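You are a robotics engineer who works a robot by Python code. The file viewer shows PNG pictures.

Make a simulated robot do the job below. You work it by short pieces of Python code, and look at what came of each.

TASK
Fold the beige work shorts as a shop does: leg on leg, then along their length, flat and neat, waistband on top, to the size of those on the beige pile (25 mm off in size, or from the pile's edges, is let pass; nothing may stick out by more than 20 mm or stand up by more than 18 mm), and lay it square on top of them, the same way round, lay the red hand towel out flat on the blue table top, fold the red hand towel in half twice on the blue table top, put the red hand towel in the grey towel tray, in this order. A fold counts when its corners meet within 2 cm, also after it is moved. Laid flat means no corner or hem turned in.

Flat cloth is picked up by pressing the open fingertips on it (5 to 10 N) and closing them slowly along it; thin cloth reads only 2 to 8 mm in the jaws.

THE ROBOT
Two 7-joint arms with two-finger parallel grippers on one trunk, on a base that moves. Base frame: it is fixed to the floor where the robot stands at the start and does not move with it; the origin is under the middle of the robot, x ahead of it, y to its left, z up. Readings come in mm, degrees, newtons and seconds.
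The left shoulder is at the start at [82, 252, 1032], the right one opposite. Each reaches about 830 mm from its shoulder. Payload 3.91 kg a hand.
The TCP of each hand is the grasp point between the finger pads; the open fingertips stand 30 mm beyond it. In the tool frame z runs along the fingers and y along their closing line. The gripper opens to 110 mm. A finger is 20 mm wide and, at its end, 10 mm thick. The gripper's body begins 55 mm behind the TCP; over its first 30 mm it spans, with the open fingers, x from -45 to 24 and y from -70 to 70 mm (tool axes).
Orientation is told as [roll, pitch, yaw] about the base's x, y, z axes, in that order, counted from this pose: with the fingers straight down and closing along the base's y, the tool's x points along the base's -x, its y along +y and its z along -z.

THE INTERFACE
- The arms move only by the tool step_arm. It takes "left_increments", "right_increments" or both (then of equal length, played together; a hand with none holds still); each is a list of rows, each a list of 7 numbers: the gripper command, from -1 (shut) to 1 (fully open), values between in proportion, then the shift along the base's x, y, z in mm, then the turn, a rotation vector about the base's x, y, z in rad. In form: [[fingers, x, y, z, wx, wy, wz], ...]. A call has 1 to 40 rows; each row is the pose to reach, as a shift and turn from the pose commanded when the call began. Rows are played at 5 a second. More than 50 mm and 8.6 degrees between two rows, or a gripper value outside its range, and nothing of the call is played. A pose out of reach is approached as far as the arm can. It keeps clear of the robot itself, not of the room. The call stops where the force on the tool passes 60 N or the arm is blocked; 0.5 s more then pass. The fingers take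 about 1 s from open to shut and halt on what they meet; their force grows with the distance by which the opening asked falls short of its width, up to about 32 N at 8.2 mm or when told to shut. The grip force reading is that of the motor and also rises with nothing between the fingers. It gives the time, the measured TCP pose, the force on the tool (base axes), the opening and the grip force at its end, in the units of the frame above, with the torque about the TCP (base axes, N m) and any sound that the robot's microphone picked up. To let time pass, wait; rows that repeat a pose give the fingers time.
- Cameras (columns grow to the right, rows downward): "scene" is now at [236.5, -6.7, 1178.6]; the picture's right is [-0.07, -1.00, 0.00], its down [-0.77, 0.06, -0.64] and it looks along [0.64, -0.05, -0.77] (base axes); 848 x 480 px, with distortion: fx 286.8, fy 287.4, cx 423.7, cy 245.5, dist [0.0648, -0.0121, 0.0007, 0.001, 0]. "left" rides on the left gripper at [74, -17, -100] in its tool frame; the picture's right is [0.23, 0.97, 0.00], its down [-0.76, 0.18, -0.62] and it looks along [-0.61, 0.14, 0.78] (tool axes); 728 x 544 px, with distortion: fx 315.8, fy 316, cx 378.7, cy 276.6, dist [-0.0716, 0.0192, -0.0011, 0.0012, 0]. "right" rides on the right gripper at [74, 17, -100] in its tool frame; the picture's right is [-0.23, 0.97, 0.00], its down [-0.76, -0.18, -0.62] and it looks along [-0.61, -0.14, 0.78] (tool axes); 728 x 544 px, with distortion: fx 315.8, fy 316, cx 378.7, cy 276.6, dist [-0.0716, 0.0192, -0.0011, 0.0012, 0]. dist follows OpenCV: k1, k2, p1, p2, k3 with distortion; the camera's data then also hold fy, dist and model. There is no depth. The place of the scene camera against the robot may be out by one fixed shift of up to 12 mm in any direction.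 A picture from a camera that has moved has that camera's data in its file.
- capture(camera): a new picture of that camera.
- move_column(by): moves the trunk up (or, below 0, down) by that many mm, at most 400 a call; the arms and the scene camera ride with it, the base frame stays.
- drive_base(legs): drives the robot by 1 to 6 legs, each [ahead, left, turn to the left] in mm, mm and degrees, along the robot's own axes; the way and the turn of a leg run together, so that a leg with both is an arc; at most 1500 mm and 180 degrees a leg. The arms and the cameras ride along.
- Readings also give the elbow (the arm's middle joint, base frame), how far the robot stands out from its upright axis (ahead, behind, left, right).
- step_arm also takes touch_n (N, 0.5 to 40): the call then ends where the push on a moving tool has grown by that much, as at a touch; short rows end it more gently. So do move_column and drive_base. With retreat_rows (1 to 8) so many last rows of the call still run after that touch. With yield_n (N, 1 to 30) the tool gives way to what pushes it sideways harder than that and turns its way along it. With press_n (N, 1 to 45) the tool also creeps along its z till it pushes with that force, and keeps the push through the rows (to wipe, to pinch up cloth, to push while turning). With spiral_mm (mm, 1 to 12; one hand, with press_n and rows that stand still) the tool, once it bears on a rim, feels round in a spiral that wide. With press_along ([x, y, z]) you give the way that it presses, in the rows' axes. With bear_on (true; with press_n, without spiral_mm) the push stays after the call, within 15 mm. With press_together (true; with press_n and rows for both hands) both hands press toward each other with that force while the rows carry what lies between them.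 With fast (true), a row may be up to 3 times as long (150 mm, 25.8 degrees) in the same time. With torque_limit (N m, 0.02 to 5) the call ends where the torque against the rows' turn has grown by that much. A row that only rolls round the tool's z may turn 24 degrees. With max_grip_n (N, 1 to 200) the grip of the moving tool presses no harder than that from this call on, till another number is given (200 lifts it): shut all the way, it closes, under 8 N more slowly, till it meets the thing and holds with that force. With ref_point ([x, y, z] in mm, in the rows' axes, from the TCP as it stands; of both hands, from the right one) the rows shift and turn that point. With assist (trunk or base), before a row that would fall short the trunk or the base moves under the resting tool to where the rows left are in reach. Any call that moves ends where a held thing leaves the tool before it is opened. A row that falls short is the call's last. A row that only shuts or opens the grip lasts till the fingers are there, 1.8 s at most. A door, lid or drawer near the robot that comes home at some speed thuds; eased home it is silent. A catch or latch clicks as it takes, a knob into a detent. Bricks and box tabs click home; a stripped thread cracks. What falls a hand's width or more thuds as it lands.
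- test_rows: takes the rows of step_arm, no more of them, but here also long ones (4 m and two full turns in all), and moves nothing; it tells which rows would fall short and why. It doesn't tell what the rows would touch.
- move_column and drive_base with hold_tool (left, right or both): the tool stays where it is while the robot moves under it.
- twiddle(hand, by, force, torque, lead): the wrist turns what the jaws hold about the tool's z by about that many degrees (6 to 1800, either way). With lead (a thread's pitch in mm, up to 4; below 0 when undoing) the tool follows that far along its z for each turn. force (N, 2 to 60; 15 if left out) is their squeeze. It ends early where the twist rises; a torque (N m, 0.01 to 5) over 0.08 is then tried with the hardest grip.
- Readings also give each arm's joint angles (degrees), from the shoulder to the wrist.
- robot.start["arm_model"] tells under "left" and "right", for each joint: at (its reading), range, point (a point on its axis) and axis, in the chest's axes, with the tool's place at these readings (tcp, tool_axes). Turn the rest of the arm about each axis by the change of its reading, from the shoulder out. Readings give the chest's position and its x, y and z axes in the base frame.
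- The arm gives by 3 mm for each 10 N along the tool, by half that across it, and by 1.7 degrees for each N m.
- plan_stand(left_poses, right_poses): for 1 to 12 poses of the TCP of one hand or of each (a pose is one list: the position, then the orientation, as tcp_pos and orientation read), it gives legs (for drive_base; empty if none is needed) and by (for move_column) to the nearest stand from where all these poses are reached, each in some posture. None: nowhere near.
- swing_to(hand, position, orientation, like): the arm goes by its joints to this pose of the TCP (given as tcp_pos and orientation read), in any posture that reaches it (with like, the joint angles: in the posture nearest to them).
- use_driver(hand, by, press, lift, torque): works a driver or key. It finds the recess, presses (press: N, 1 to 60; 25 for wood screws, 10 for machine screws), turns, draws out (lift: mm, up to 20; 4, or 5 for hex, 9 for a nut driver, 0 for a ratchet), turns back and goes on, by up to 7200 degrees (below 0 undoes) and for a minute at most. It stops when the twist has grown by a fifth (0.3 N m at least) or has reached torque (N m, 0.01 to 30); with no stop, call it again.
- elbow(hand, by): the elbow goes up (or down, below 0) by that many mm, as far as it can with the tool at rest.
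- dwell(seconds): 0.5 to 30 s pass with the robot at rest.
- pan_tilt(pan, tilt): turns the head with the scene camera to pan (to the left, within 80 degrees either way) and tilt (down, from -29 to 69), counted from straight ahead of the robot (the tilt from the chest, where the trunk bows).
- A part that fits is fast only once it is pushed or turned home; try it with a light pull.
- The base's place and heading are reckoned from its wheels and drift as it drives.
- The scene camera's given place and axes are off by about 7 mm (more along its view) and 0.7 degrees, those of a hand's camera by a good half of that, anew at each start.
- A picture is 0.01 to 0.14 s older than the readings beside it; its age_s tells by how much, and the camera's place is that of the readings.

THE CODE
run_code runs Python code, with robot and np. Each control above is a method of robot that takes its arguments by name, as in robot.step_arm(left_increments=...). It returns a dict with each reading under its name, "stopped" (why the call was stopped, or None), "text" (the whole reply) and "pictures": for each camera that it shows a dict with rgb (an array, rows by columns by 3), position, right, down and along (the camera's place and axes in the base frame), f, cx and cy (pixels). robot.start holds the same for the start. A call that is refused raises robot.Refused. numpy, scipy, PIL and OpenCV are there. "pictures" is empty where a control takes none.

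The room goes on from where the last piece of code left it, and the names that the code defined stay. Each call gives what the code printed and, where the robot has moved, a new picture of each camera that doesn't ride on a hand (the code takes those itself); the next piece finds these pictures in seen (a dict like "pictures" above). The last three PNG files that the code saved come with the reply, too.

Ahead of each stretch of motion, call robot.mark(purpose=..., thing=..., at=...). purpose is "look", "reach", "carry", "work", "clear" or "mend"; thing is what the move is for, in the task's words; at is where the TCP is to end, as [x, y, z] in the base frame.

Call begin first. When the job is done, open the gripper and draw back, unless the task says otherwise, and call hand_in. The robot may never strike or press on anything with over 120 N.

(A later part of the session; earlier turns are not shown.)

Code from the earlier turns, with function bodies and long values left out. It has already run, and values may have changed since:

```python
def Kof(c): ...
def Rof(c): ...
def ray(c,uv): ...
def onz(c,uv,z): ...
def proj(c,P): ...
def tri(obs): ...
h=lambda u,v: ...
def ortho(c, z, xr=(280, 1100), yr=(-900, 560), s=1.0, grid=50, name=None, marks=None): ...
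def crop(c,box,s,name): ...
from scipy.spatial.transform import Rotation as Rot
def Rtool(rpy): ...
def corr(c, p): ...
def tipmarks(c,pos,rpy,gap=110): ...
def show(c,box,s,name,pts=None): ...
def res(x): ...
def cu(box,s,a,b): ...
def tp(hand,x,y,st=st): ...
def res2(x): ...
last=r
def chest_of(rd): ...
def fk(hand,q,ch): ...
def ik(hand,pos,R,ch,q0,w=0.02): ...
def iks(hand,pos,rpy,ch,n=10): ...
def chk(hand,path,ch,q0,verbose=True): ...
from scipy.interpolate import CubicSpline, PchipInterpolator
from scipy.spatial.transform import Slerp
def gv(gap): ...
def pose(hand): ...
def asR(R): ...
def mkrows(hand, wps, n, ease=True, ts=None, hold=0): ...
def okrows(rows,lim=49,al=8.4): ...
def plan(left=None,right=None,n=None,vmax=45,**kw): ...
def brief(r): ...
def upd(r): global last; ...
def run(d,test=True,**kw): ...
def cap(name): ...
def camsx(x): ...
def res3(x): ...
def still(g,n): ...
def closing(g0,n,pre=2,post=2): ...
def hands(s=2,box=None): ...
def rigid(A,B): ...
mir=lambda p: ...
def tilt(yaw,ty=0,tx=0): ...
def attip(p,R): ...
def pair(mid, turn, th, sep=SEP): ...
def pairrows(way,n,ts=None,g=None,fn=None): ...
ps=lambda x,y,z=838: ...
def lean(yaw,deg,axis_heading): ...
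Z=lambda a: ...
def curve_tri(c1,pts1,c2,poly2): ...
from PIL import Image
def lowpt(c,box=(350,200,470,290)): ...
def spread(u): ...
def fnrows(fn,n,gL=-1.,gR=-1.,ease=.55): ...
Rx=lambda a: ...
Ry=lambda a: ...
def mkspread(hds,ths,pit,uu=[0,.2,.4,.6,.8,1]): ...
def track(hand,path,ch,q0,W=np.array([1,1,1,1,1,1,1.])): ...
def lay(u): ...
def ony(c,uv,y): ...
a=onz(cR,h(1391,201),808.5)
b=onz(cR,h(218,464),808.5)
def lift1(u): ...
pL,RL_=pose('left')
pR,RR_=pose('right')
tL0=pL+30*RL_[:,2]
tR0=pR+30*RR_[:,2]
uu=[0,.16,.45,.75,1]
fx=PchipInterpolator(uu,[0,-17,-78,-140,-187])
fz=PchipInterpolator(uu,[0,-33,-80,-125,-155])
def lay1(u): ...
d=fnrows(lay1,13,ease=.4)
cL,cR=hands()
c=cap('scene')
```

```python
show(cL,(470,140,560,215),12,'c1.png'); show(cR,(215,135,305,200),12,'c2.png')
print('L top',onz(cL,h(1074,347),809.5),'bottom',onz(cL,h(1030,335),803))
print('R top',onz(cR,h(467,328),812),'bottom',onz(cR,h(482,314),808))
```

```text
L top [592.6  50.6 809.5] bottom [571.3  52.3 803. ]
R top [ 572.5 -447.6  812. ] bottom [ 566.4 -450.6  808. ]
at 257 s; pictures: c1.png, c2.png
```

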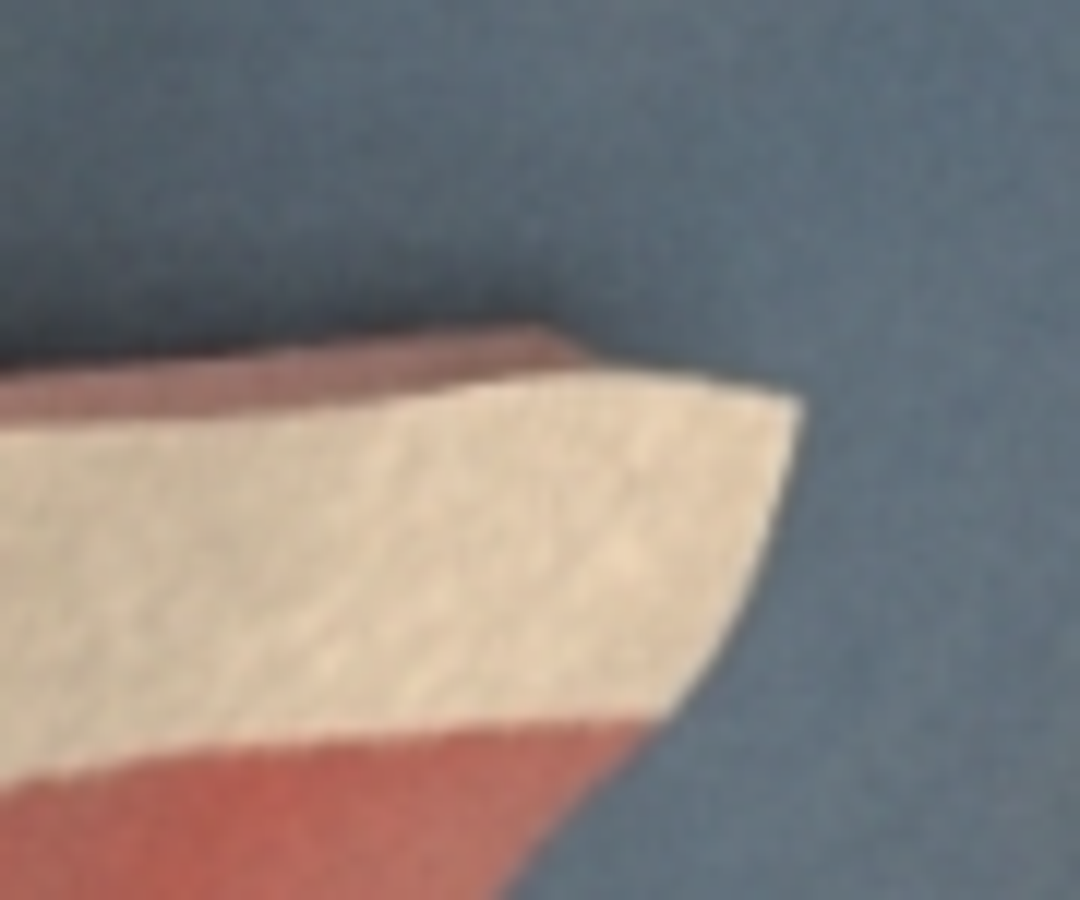

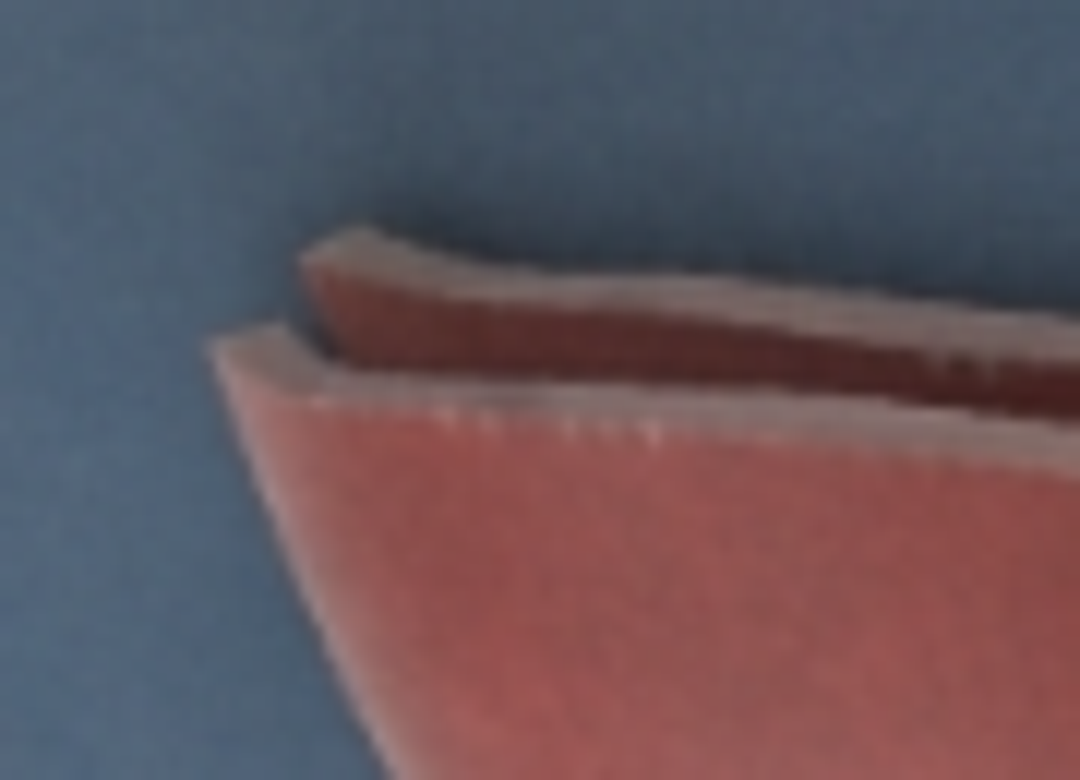

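```python
pL,RL_=pose('left'); pR,RR_=pose('right')
tL0=pL+30*RL_[:,2]; tR0=pR+30*RR_[:,2]
uu=[0,.35,.7,1]
fx=PchipInterpolator(uu,[0,-14,-23,-27]); fz=PchipInterpolator(uu,[0,0,-4.5,-8.5]); ft=PchipInterpolator(uu,[-36,-26,-14,-6])
def st(u):
    Rl=tilt(-90,ft(u)); Rr=tilt(90,ft(u))
    return (attip(tL0+[fx(u),0,fz(u)],Rl),Rl),(attip(tR0+[fx(u),0,fz(u)+.5*u],Rr),Rr)
g=gv(20)
d=fnrows(st,6,g,g,ease=.5)
for k,hd in enumerate(('left','right')):
    rows=d[hd+'_increments']; e=rows[-1]
    up=[[g,e[1],e[2],e[3]+10]+e[4:],[g,e[1]+8,e[2],e[3]+38]+e[4:],[g,e[1]+26,e[2],e[3]+68]+e[4:],[g,e[1]+40,e[2],e[3]+82]+e[4:]]
    d[hd+'_increments']=still(gv(14),1)+rows+[e]+up
print([okrows(v) for v in d.values()])
robot.mark(purpose='clear',thing='red hand towel (smooth the fold and let go)',at=[462,27,920])
r=run(d)
cL,cR=hands()
c=cap('scene'); ortho(c,808,(380,700),(-500,110),2.4,50,'o.png');
```

```text
[np.True_, np.True_]
t 260.7 stopped None
  left [462.3, 27.1, 919.8] [6.2, -0.1, -89.9] F [-0.1, 0.8, 0.1] gap 20.0 gf 0.2 q [7, 133, -20, 130, 99, -29, -52]
  right [459.8, -418.2, 924.6] [-5.7, -0.1, 90.0] F [-0.2, 0.0, -0.5] gap 20.0 gf 0.1 q [100, 16, -85, 121, 72, -99, 12]
  > left joints allow a turn about the tool's z of: [120.0, -240.0]
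  > right joints allow a turn about the tool's z of: [160.0, -190.0]
at 261 s; pictures: scene, c1.png, c2.png, o.png
```

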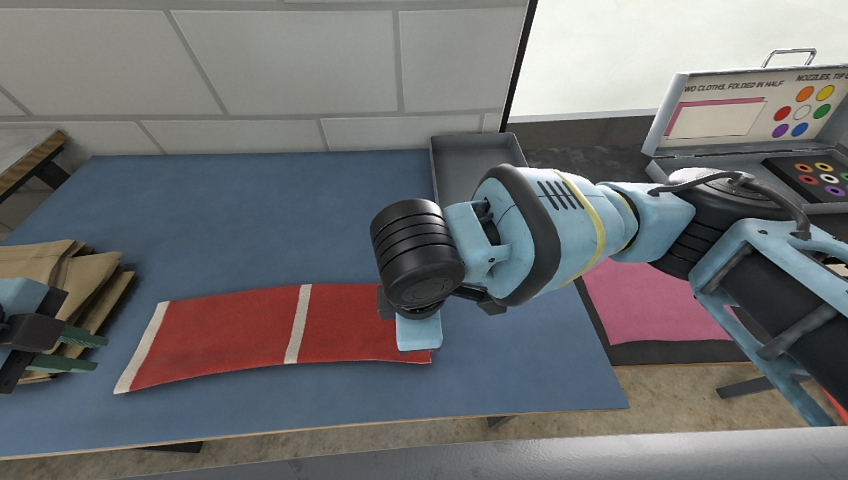

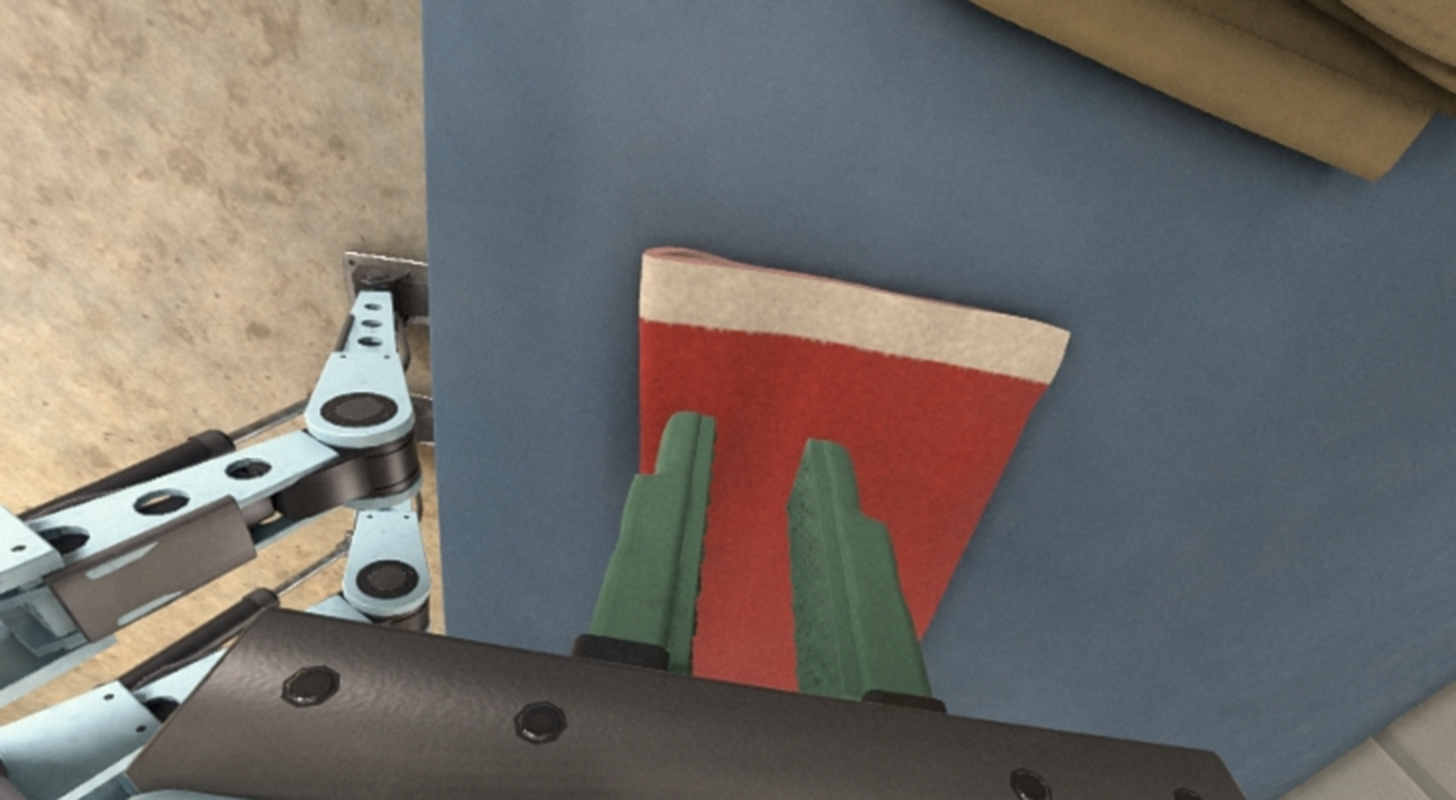

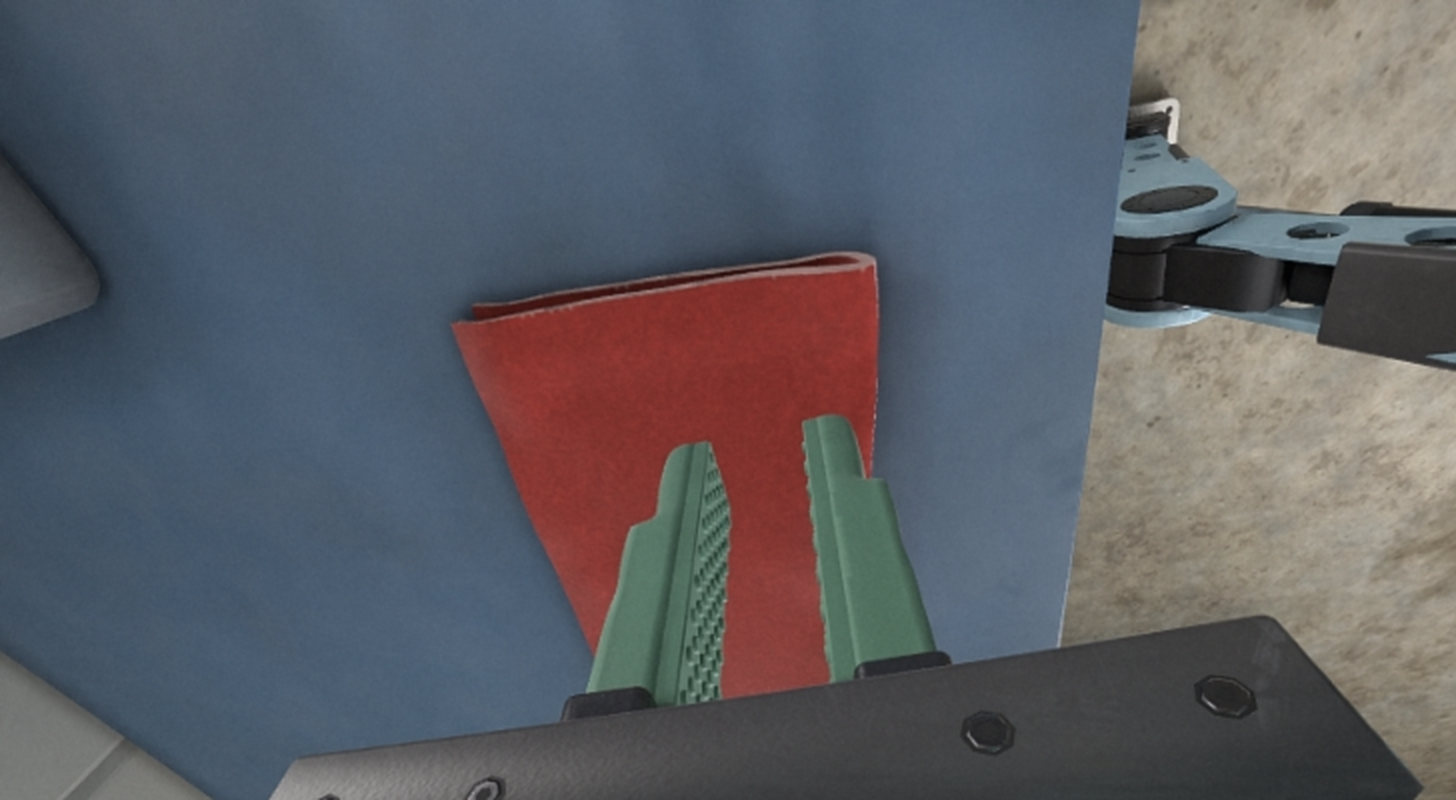

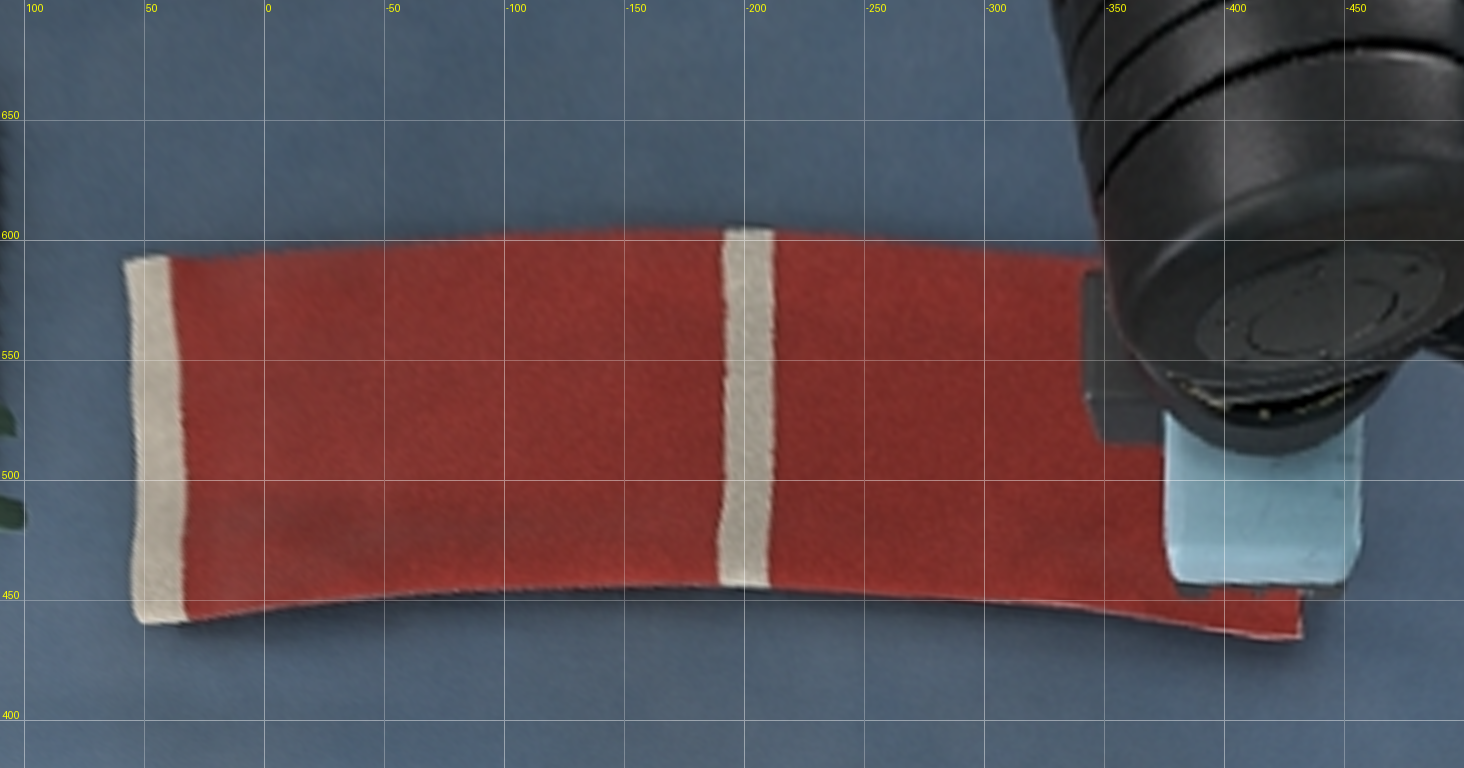

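```python
show(cL,(480,135,560,205),12,'c1.png'); show(cR,(210,135,290,195),12,'c2.png')
for z in (808,811,814): print(z,'L top',onz(cL,h(1070,332),z))
print('R top',onz(cR,h(452,324),812),'bottom',onz(cR,h(472,305),808))
print('fold corners',onz(cL,h(644,252),809),onz(cR,h(876,262),812))
print(cL['position'])
```

```text
808 L top [583.9  53.1 808. ]
811 L top [581.7  53.8 811. ]
814 L top [579.6  54.5 814. ]
R top [ 577.7 -446.5  812. ] bottom [ 569.5 -450.1  808. ]
fold corners [433.4  48.4 809. ] [ 431.6 -436.   812. ]
[ 434.9  102.1 1015.8]
at 261 s; pictures: c1.png, c2.png
```

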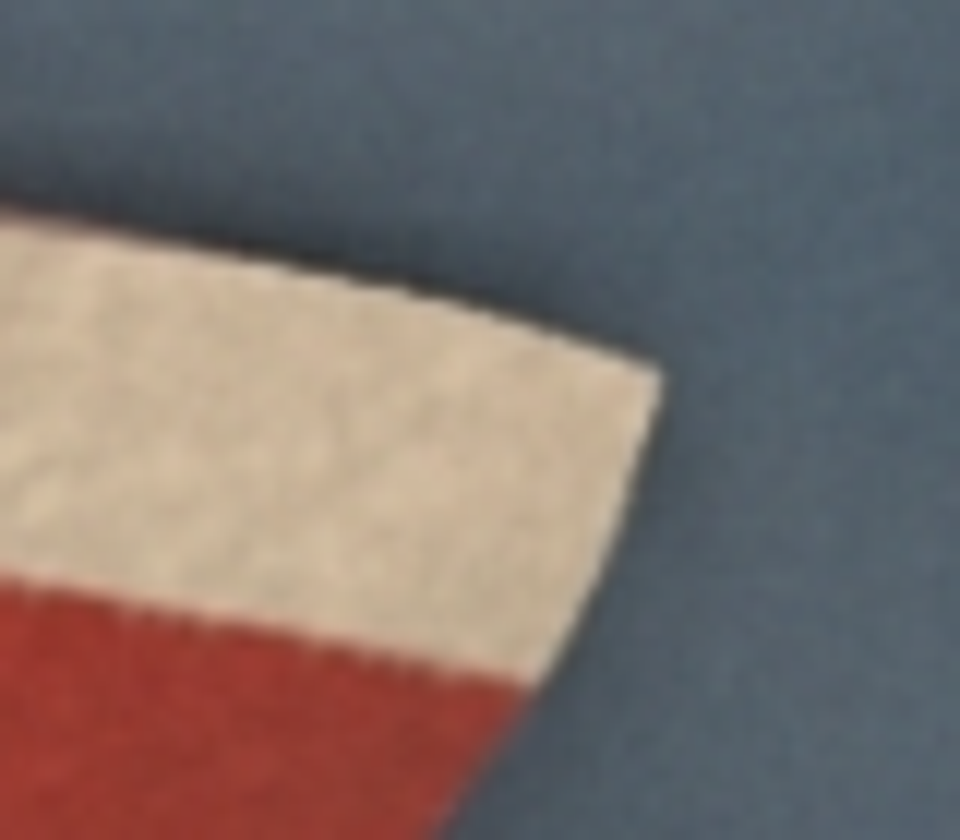

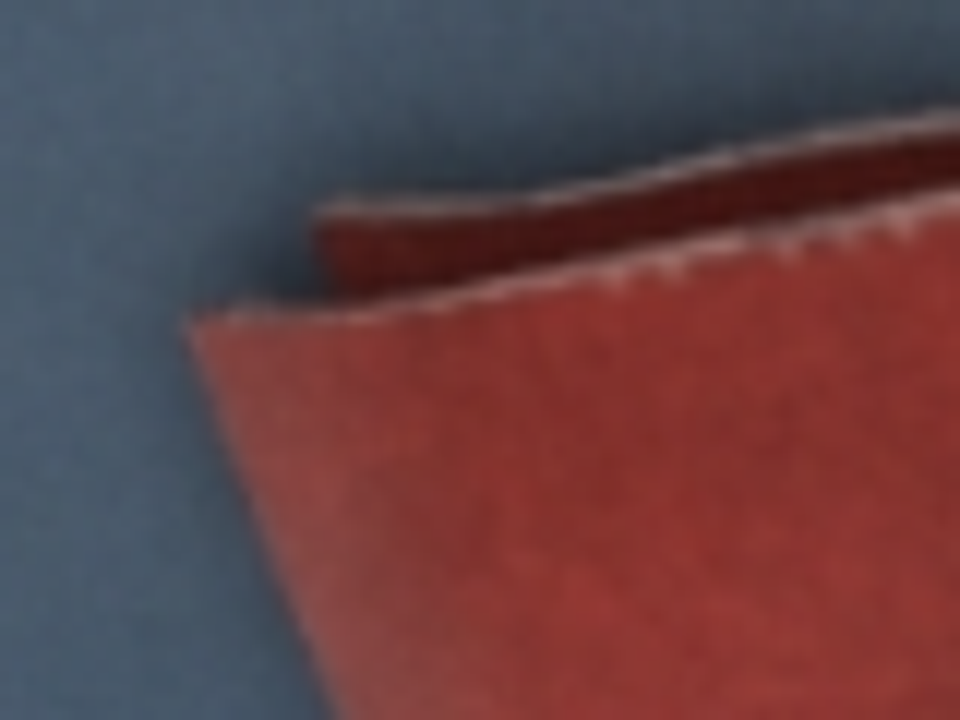

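```python
robot.mark(purpose='work',thing='red hand towel (bring the first fold\'s corners together)',at=[468,25,837])
g=gv(20)
d=plan(left=[([477,24,841],tilt(-90,0),g)],right=[([474,-415,845],tilt(90,0),g)],n=4)
r=run(d)
cL0,cR0=cap('left'),cap('right')
rows=still(g,3)+[[g,-x,0,0,0,0,0] for x in (3,6,8.5,8.5)]
r=run({'left_increments':rows,'right_increments':rows},test=False,press_n=2.5)
cL,cR=cap('left'),cap('right')
def pairimg(a,b,z,xr,yr,name,s=5):
    ortho(a,z,xr,yr,s,10,'_a.png'); ortho(b,z,xr,yr,s,10,'_b.png'); A=Image.open('_a.png');Bb=Image.open('_b.png')
    im=Image.new('RGB',(A.width*2+10,A.height)); im.paste(A,(0,0)); im.paste(Bb,(A.width+10,0)); im.save(name)
pairimg(cL0,cL,806,(410,610),(-10,80),'c1.png'); pairimg(cR0,cR,810,(410,610),(-475,-385),'c2.png')
import os; os.remove('_a.png'); os.remove('_b.png')
```

```text
t 262.0 stopped None
  left [476.3, 24.2, 840.7] [0.0, 0.0, -90.3] F [-0.5, 0.7, 0.0] gap 20.0 gf 0.1 q [-17, 130, -7, 120, 96, -29, -49]
  right [473.6, -414.4, 844.8] [-0.3, 0.1, 89.9] F [0.1, -0.1, -0.3] gap 20.0 gf 0.1 q [93, 16, -90, 112, 68, -92, 4]
  > left joints allow a turn about the tool's z of: [120.0, -240.0]
  > right joints allow a turn about the tool's z of: [180.0, -180.0]
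t 263.9 stopped None
  left [469.0, 25.1, 837.8] [0.1, 0.0, -90.3] F [0.8, 0.4, 1.9] gap 20.0 gf 0.1 q [-16, 130, -9, 121, 94, -28, -47]
  right [465.4, -415.0, 840.8] [-0.4, 0.0, 89.8] F [1.4, 0.2, 2.5] gap 20.0 gf 0.0 q [92, 16, -91, 113, 67, -92, 6]
  > left joints allow a turn about the tool's z of: [120.0, -230.0]
  > right joints allow a turn about the tool's z of: [180.0, -180.0]
at 264 s; pictures: scene, c1.png, c2.png
```

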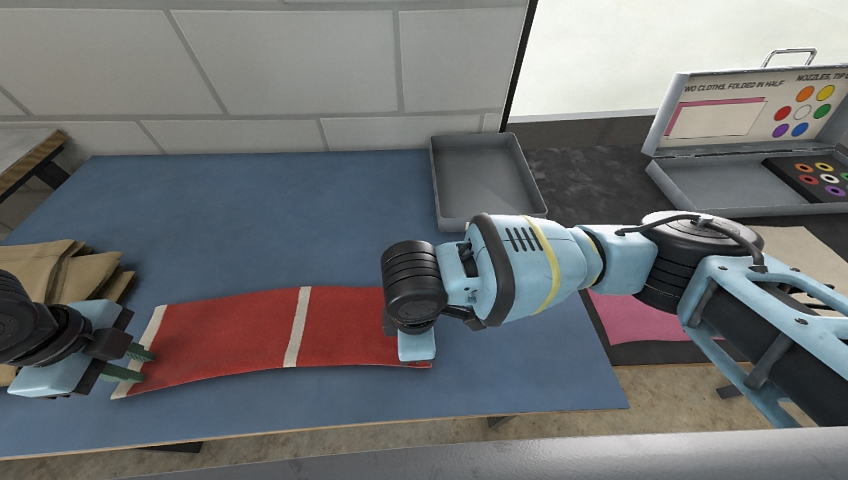

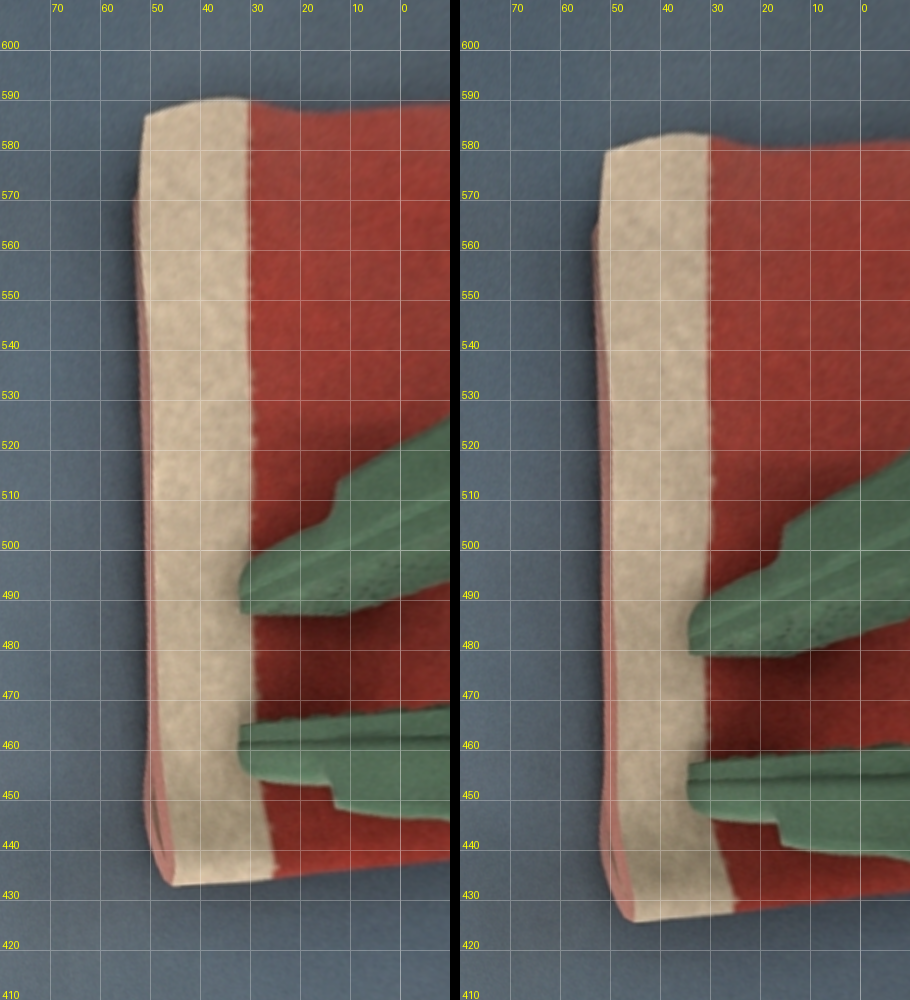

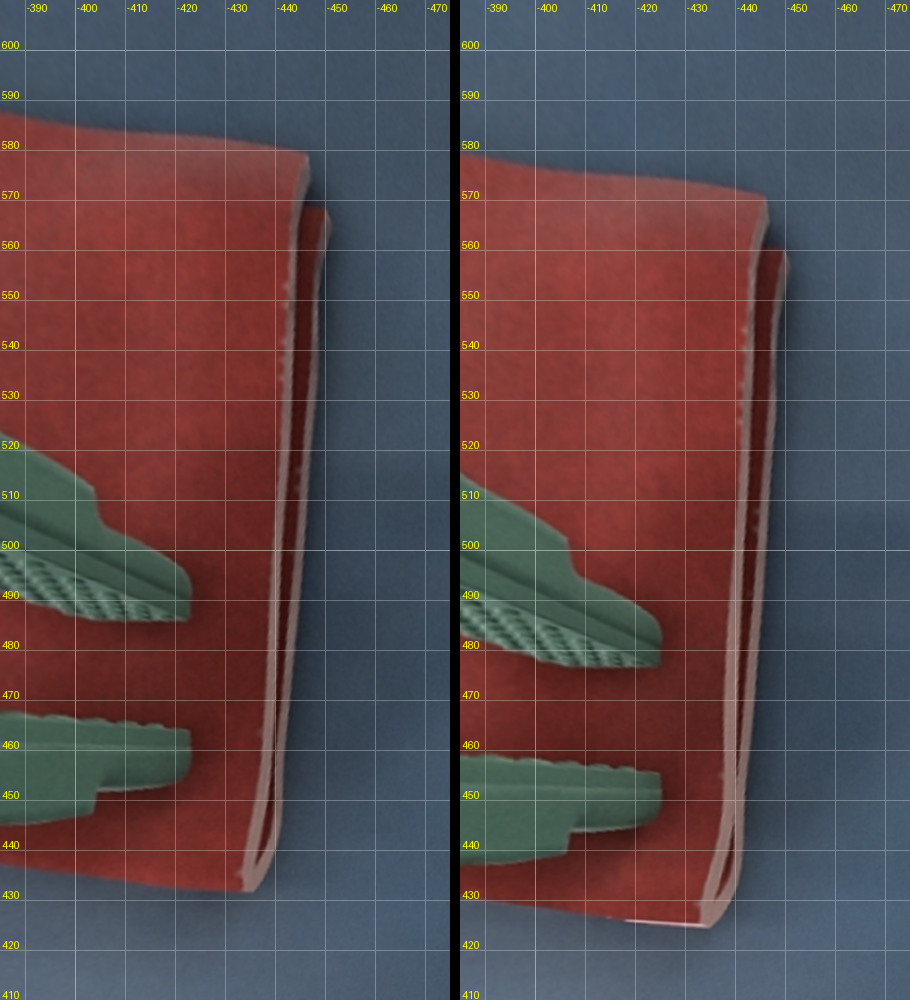

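```python
c=cap('scene'); ortho(c,810,(380,700),(-500,110),2.4,25,'o.png')
ch=chest_of(last)
def T(yaw,t,hd): # fingers lean by t toward heading hd
    return lean(yaw,-t,hd+90)
print(T(180,60,90)[:,2],T(90,60,0)[:,2])
path=[([490,-340,930],tilt(120)),([523,-190,900],tilt(180)),([523,-190,841],tilt(180))]
for y,z,t in [(-190,930,10),(-190,1050,25),(-215,1005,35),(-300,930,50),(-380,870,58),(-445,838,62)]:
    R=T(180,t,90); path.append((attip([523,y,z],R),R))
def dense(path,hand,k=5):
    p0,R0_=pose(hand); P=[p0]+[np.array(p,float) for p,_ in path]; RR=[R0_]+[R for _,R in path]
    s=Slerp(range(len(P)),Rot.from_matrix(RR)); u=np.arange(1,k*(len(P)-1)+1)/k
    return [(np.array([np.interp(x,range(len(P)),np.array(P)[:,i]) for i in range(3)]),s(x).as_matrix()) for x in u]
Q=track('right',dense(path,'right'),ch,last['right_joint angles'])[4::5]
for q,(p,R) in zip(Q,path): print(np.round(p),q.round(0),fk('right',q,ch)[2][3].round(0),np.linalg.norm(fk('right',q,ch)[0]-p).round(1))
```

```text
[ 0.   0.9 -0.5] [ 0.9 -0.  -0.5]
[ 490 -340  930] [103.   3. -85. 101.  79. -96. -24.] [ 491. -647. 1092.] 0.0
[ 523 -190  900] [104. -23. -90.  62.  79. -87. -97.] [ 456. -503. 1102.] 6.0
[ 523 -190  841] [ 95. -23. -90.  59.  70. -85. -99.] [ 444. -503. 1057.] 7.9
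[ 523. -195.  960.] [105. -18. -81.  70.  78. -88. -94.] [ 470. -530. 1110.] 0.0
[ 523. -203. 1077.] [110. -11. -69.  81.  82. -86. -91.] [ 487. -570. 1143.] 0.0
[ 523. -232. 1030.] [100.  -0. -70.  95.  77. -76. -91.] [ 489. -631. 1083.] 0.0
[ 523. -323.  949.] [  82.   21.  -69.  111.   74.  -58. -103.] [ 437. -755.  993.] 0.0
[ 523. -405.  886.] [  69.   36.  -65.  112.   85.  -47. -126.] [ 368. -833.  963.] 0.0
[ 523. -471.  852.] [  60.   44.  -60.  109.  100.  -45. -147.] [ 321. -872.  958.] 0.0
at 264 s; pictures: o.png
```

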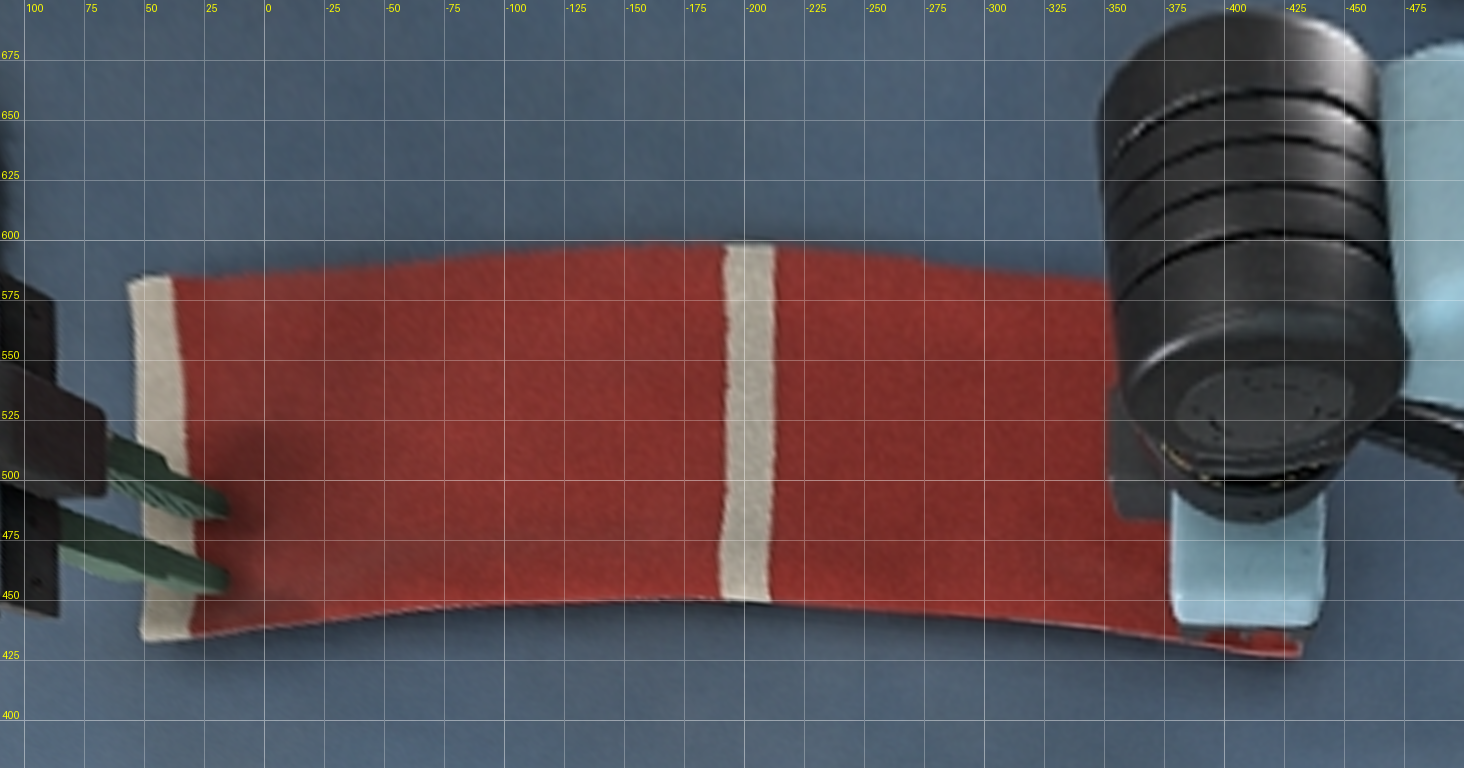

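```python
robot.mark(purpose='work',thing='red hand towel (slide it straight, into reach for the second fold)',at=[485,-490,841])
g=gv(20); n=7
u=np.arange(1,n+1)/n; u=.4*u+.6*(3*u**2-2*u**3)
rl=[[g,float(17*k),float(-75*k),0,0,0,0] for k in u]; rr=[[g,float(22*k),float(-76*k),0,0,0,0] for k in u]
r=run({'left_increments':rl,'right_increments':rr},press_n=2.5)
c=cap('scene'); ortho(c,810,(380,700),(-570,40),2.4,25,'o.png')
cL,cR=hands()
```

```text
t 265.7 stopped None
  left [485.1, -50.2, 837.5] [0.1, 0.1, -90.3] F [-0.4, 1.8, 2.3] gap 20.0 gf 0.0 q [-25, 139, 4, 124, 88, -28, -28]
  right [486.2, -490.1, 840.8] [-0.2, -0.2, 89.9] F [-0.2, 1.8, 2.9] gap 20.0 gf 0.1 q [92, 29, -89, 118, 68, -90, -3]
  > left joints allow a turn about the tool's z of: [140.0, -200.0]
  > right joints allow a turn about the tool's z of: [190.0, -170.0]
at 266 s; pictures: scene, o.png, c1.png, c2.png
```

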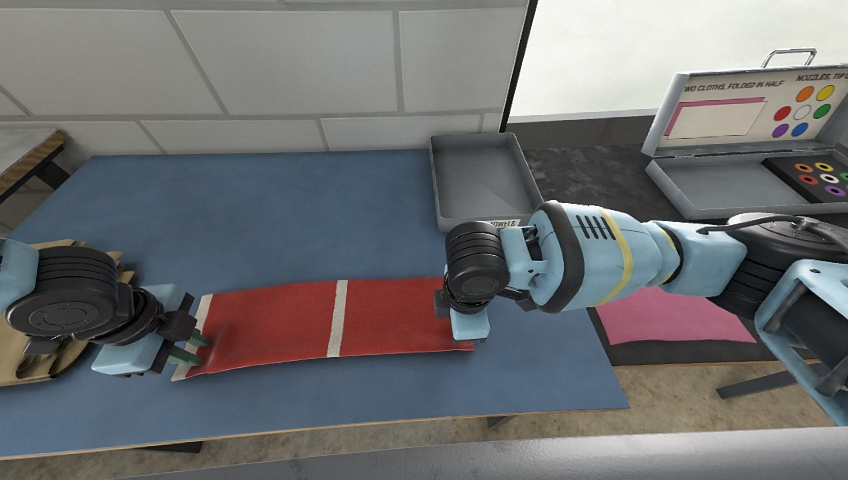

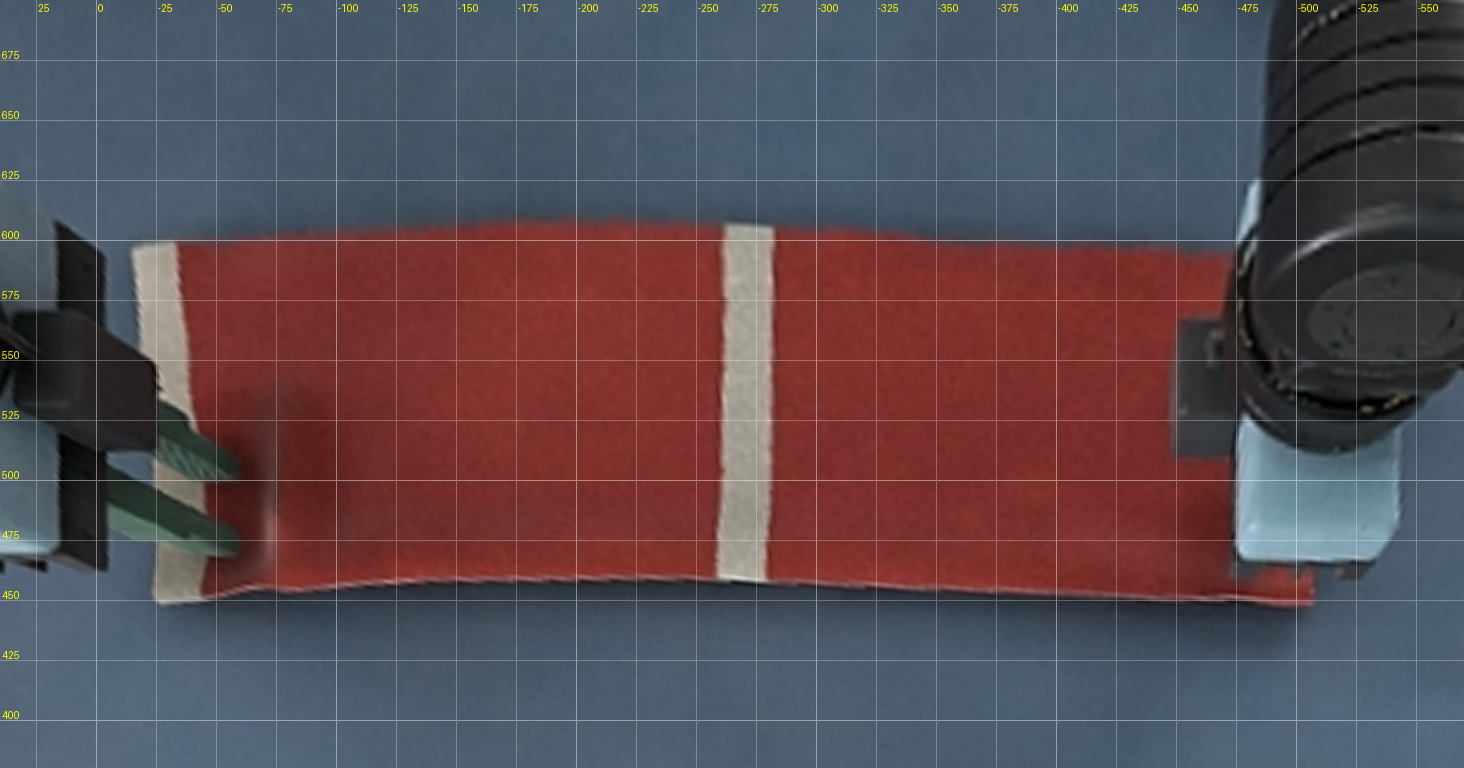

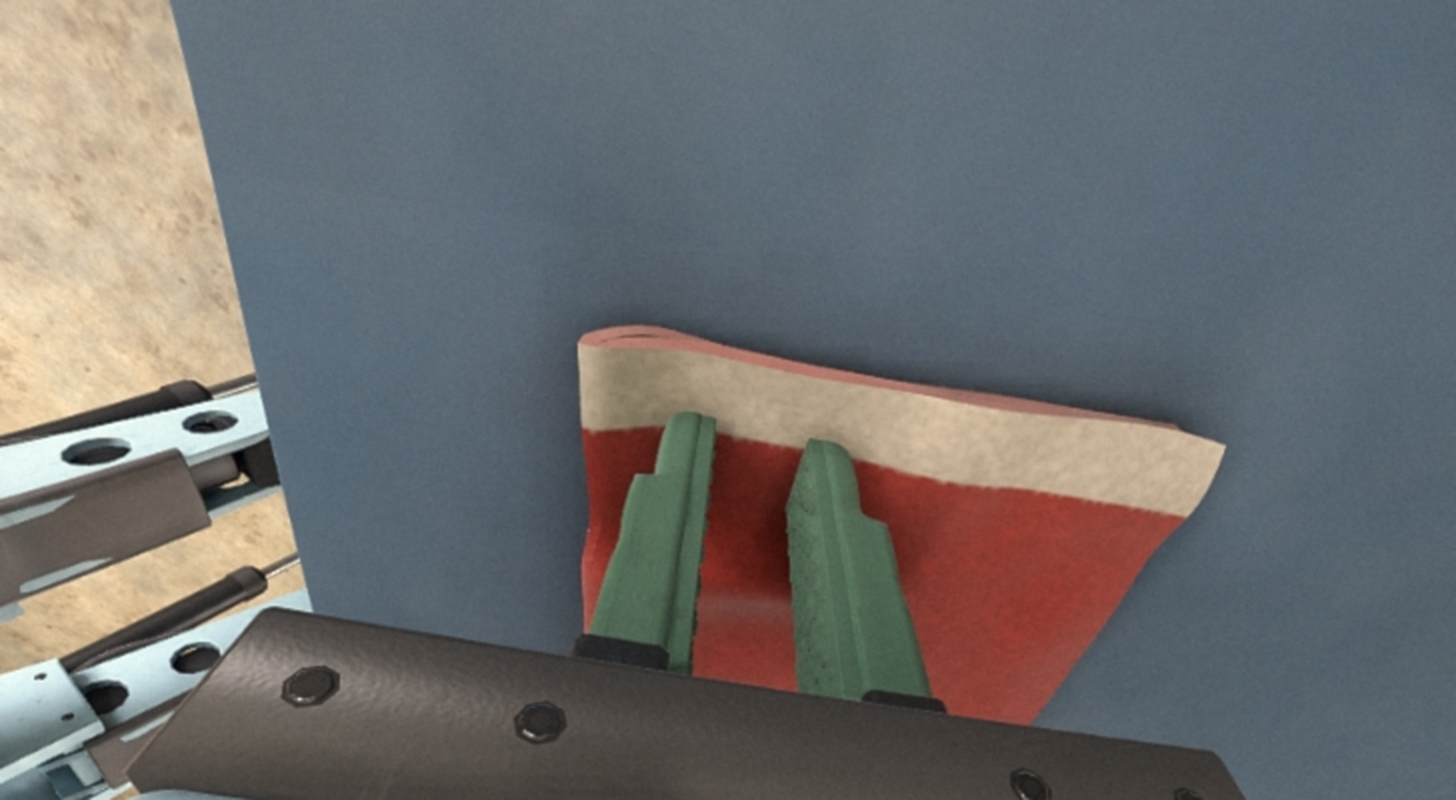

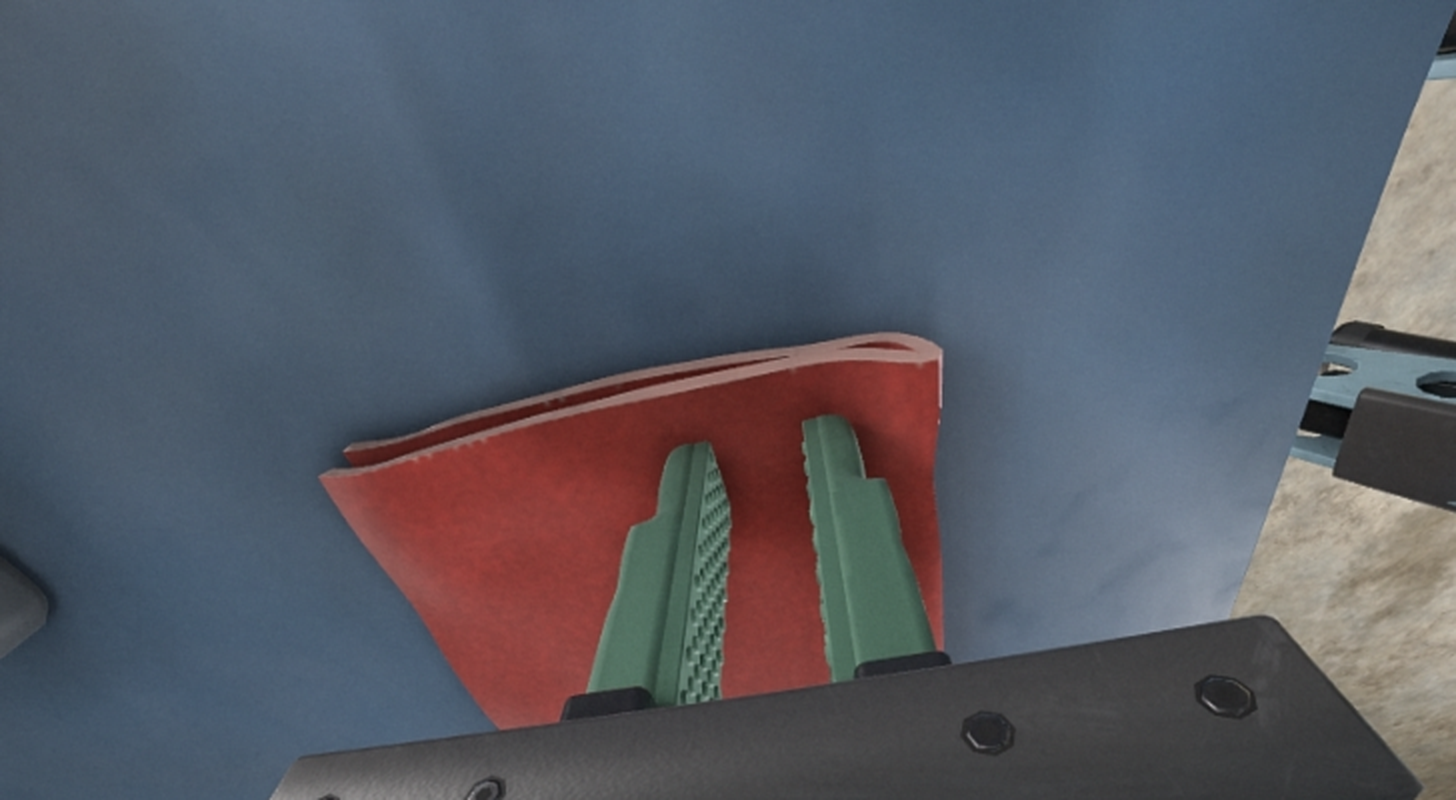

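```python
robot.mark(purpose='reach',thing='red hand towel (middle of the strip, for the second fold)',at=[528,-258,841])
pL,RL_=pose('left'); pR,RR_=pose('right')
n=16
rl=mkrows('left',[(pL+[0,4,25],None,gv(20)),(pL+[10,20,90],tilt(-90,-5),gv(20)),(pL+[25,40,125],tilt(-90,-10),gv(20))],10)
rl=[[gv(20),0,4.,0,0,0,0]]+rl; rl+= [rl[-1]]*(n+1-len(rl))
rr=[[gv(20),0,0,0,0,0,0]]+mkrows('right',[(pR+[0,3,30],tilt(93),gv(24)),([505,-400,915],tilt(128),gv(50)),([528,-258,905],tilt(180),gv(70))],n,ts=[1,3.6,7.5])
d={'left_increments':rl,'right_increments':rr}; print([okrows(v) for v in d.values()])
r=run(d)
cL,cR=hands()
c=cap('scene'); ortho(c,810,(380,700),(-570,40),2.4,25,'o.png'); ortho(cR,813,(400,680),(-570,40),2.4,25,'c1.png')
```

```text
[np.True_, np.True_]
t 269.6 stopped None
  left [510.0, -10.5, 961.7] [10.1, -0.2, -89.9] F [-0.1, 0.4, 0.3] gap 20.0 gf 0.1 q [7, 127, -5, 128, 98, -42, -46]
  right [528.9, -258.4, 904.6] [0.0, 0.4, -179.9] F [0.0, 0.1, -0.5] gap 68.9 gf 0.1 q [104, -12, -90, 76, 79, -90, -94]
  > left joints allow a turn about the tool's z of: [120.0, -230.0]
  > right joints allow a turn about the tool's z of: [270.0, -70.0]
at 270 s; pictures: scene, c2.png, o.png, c1.png
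```

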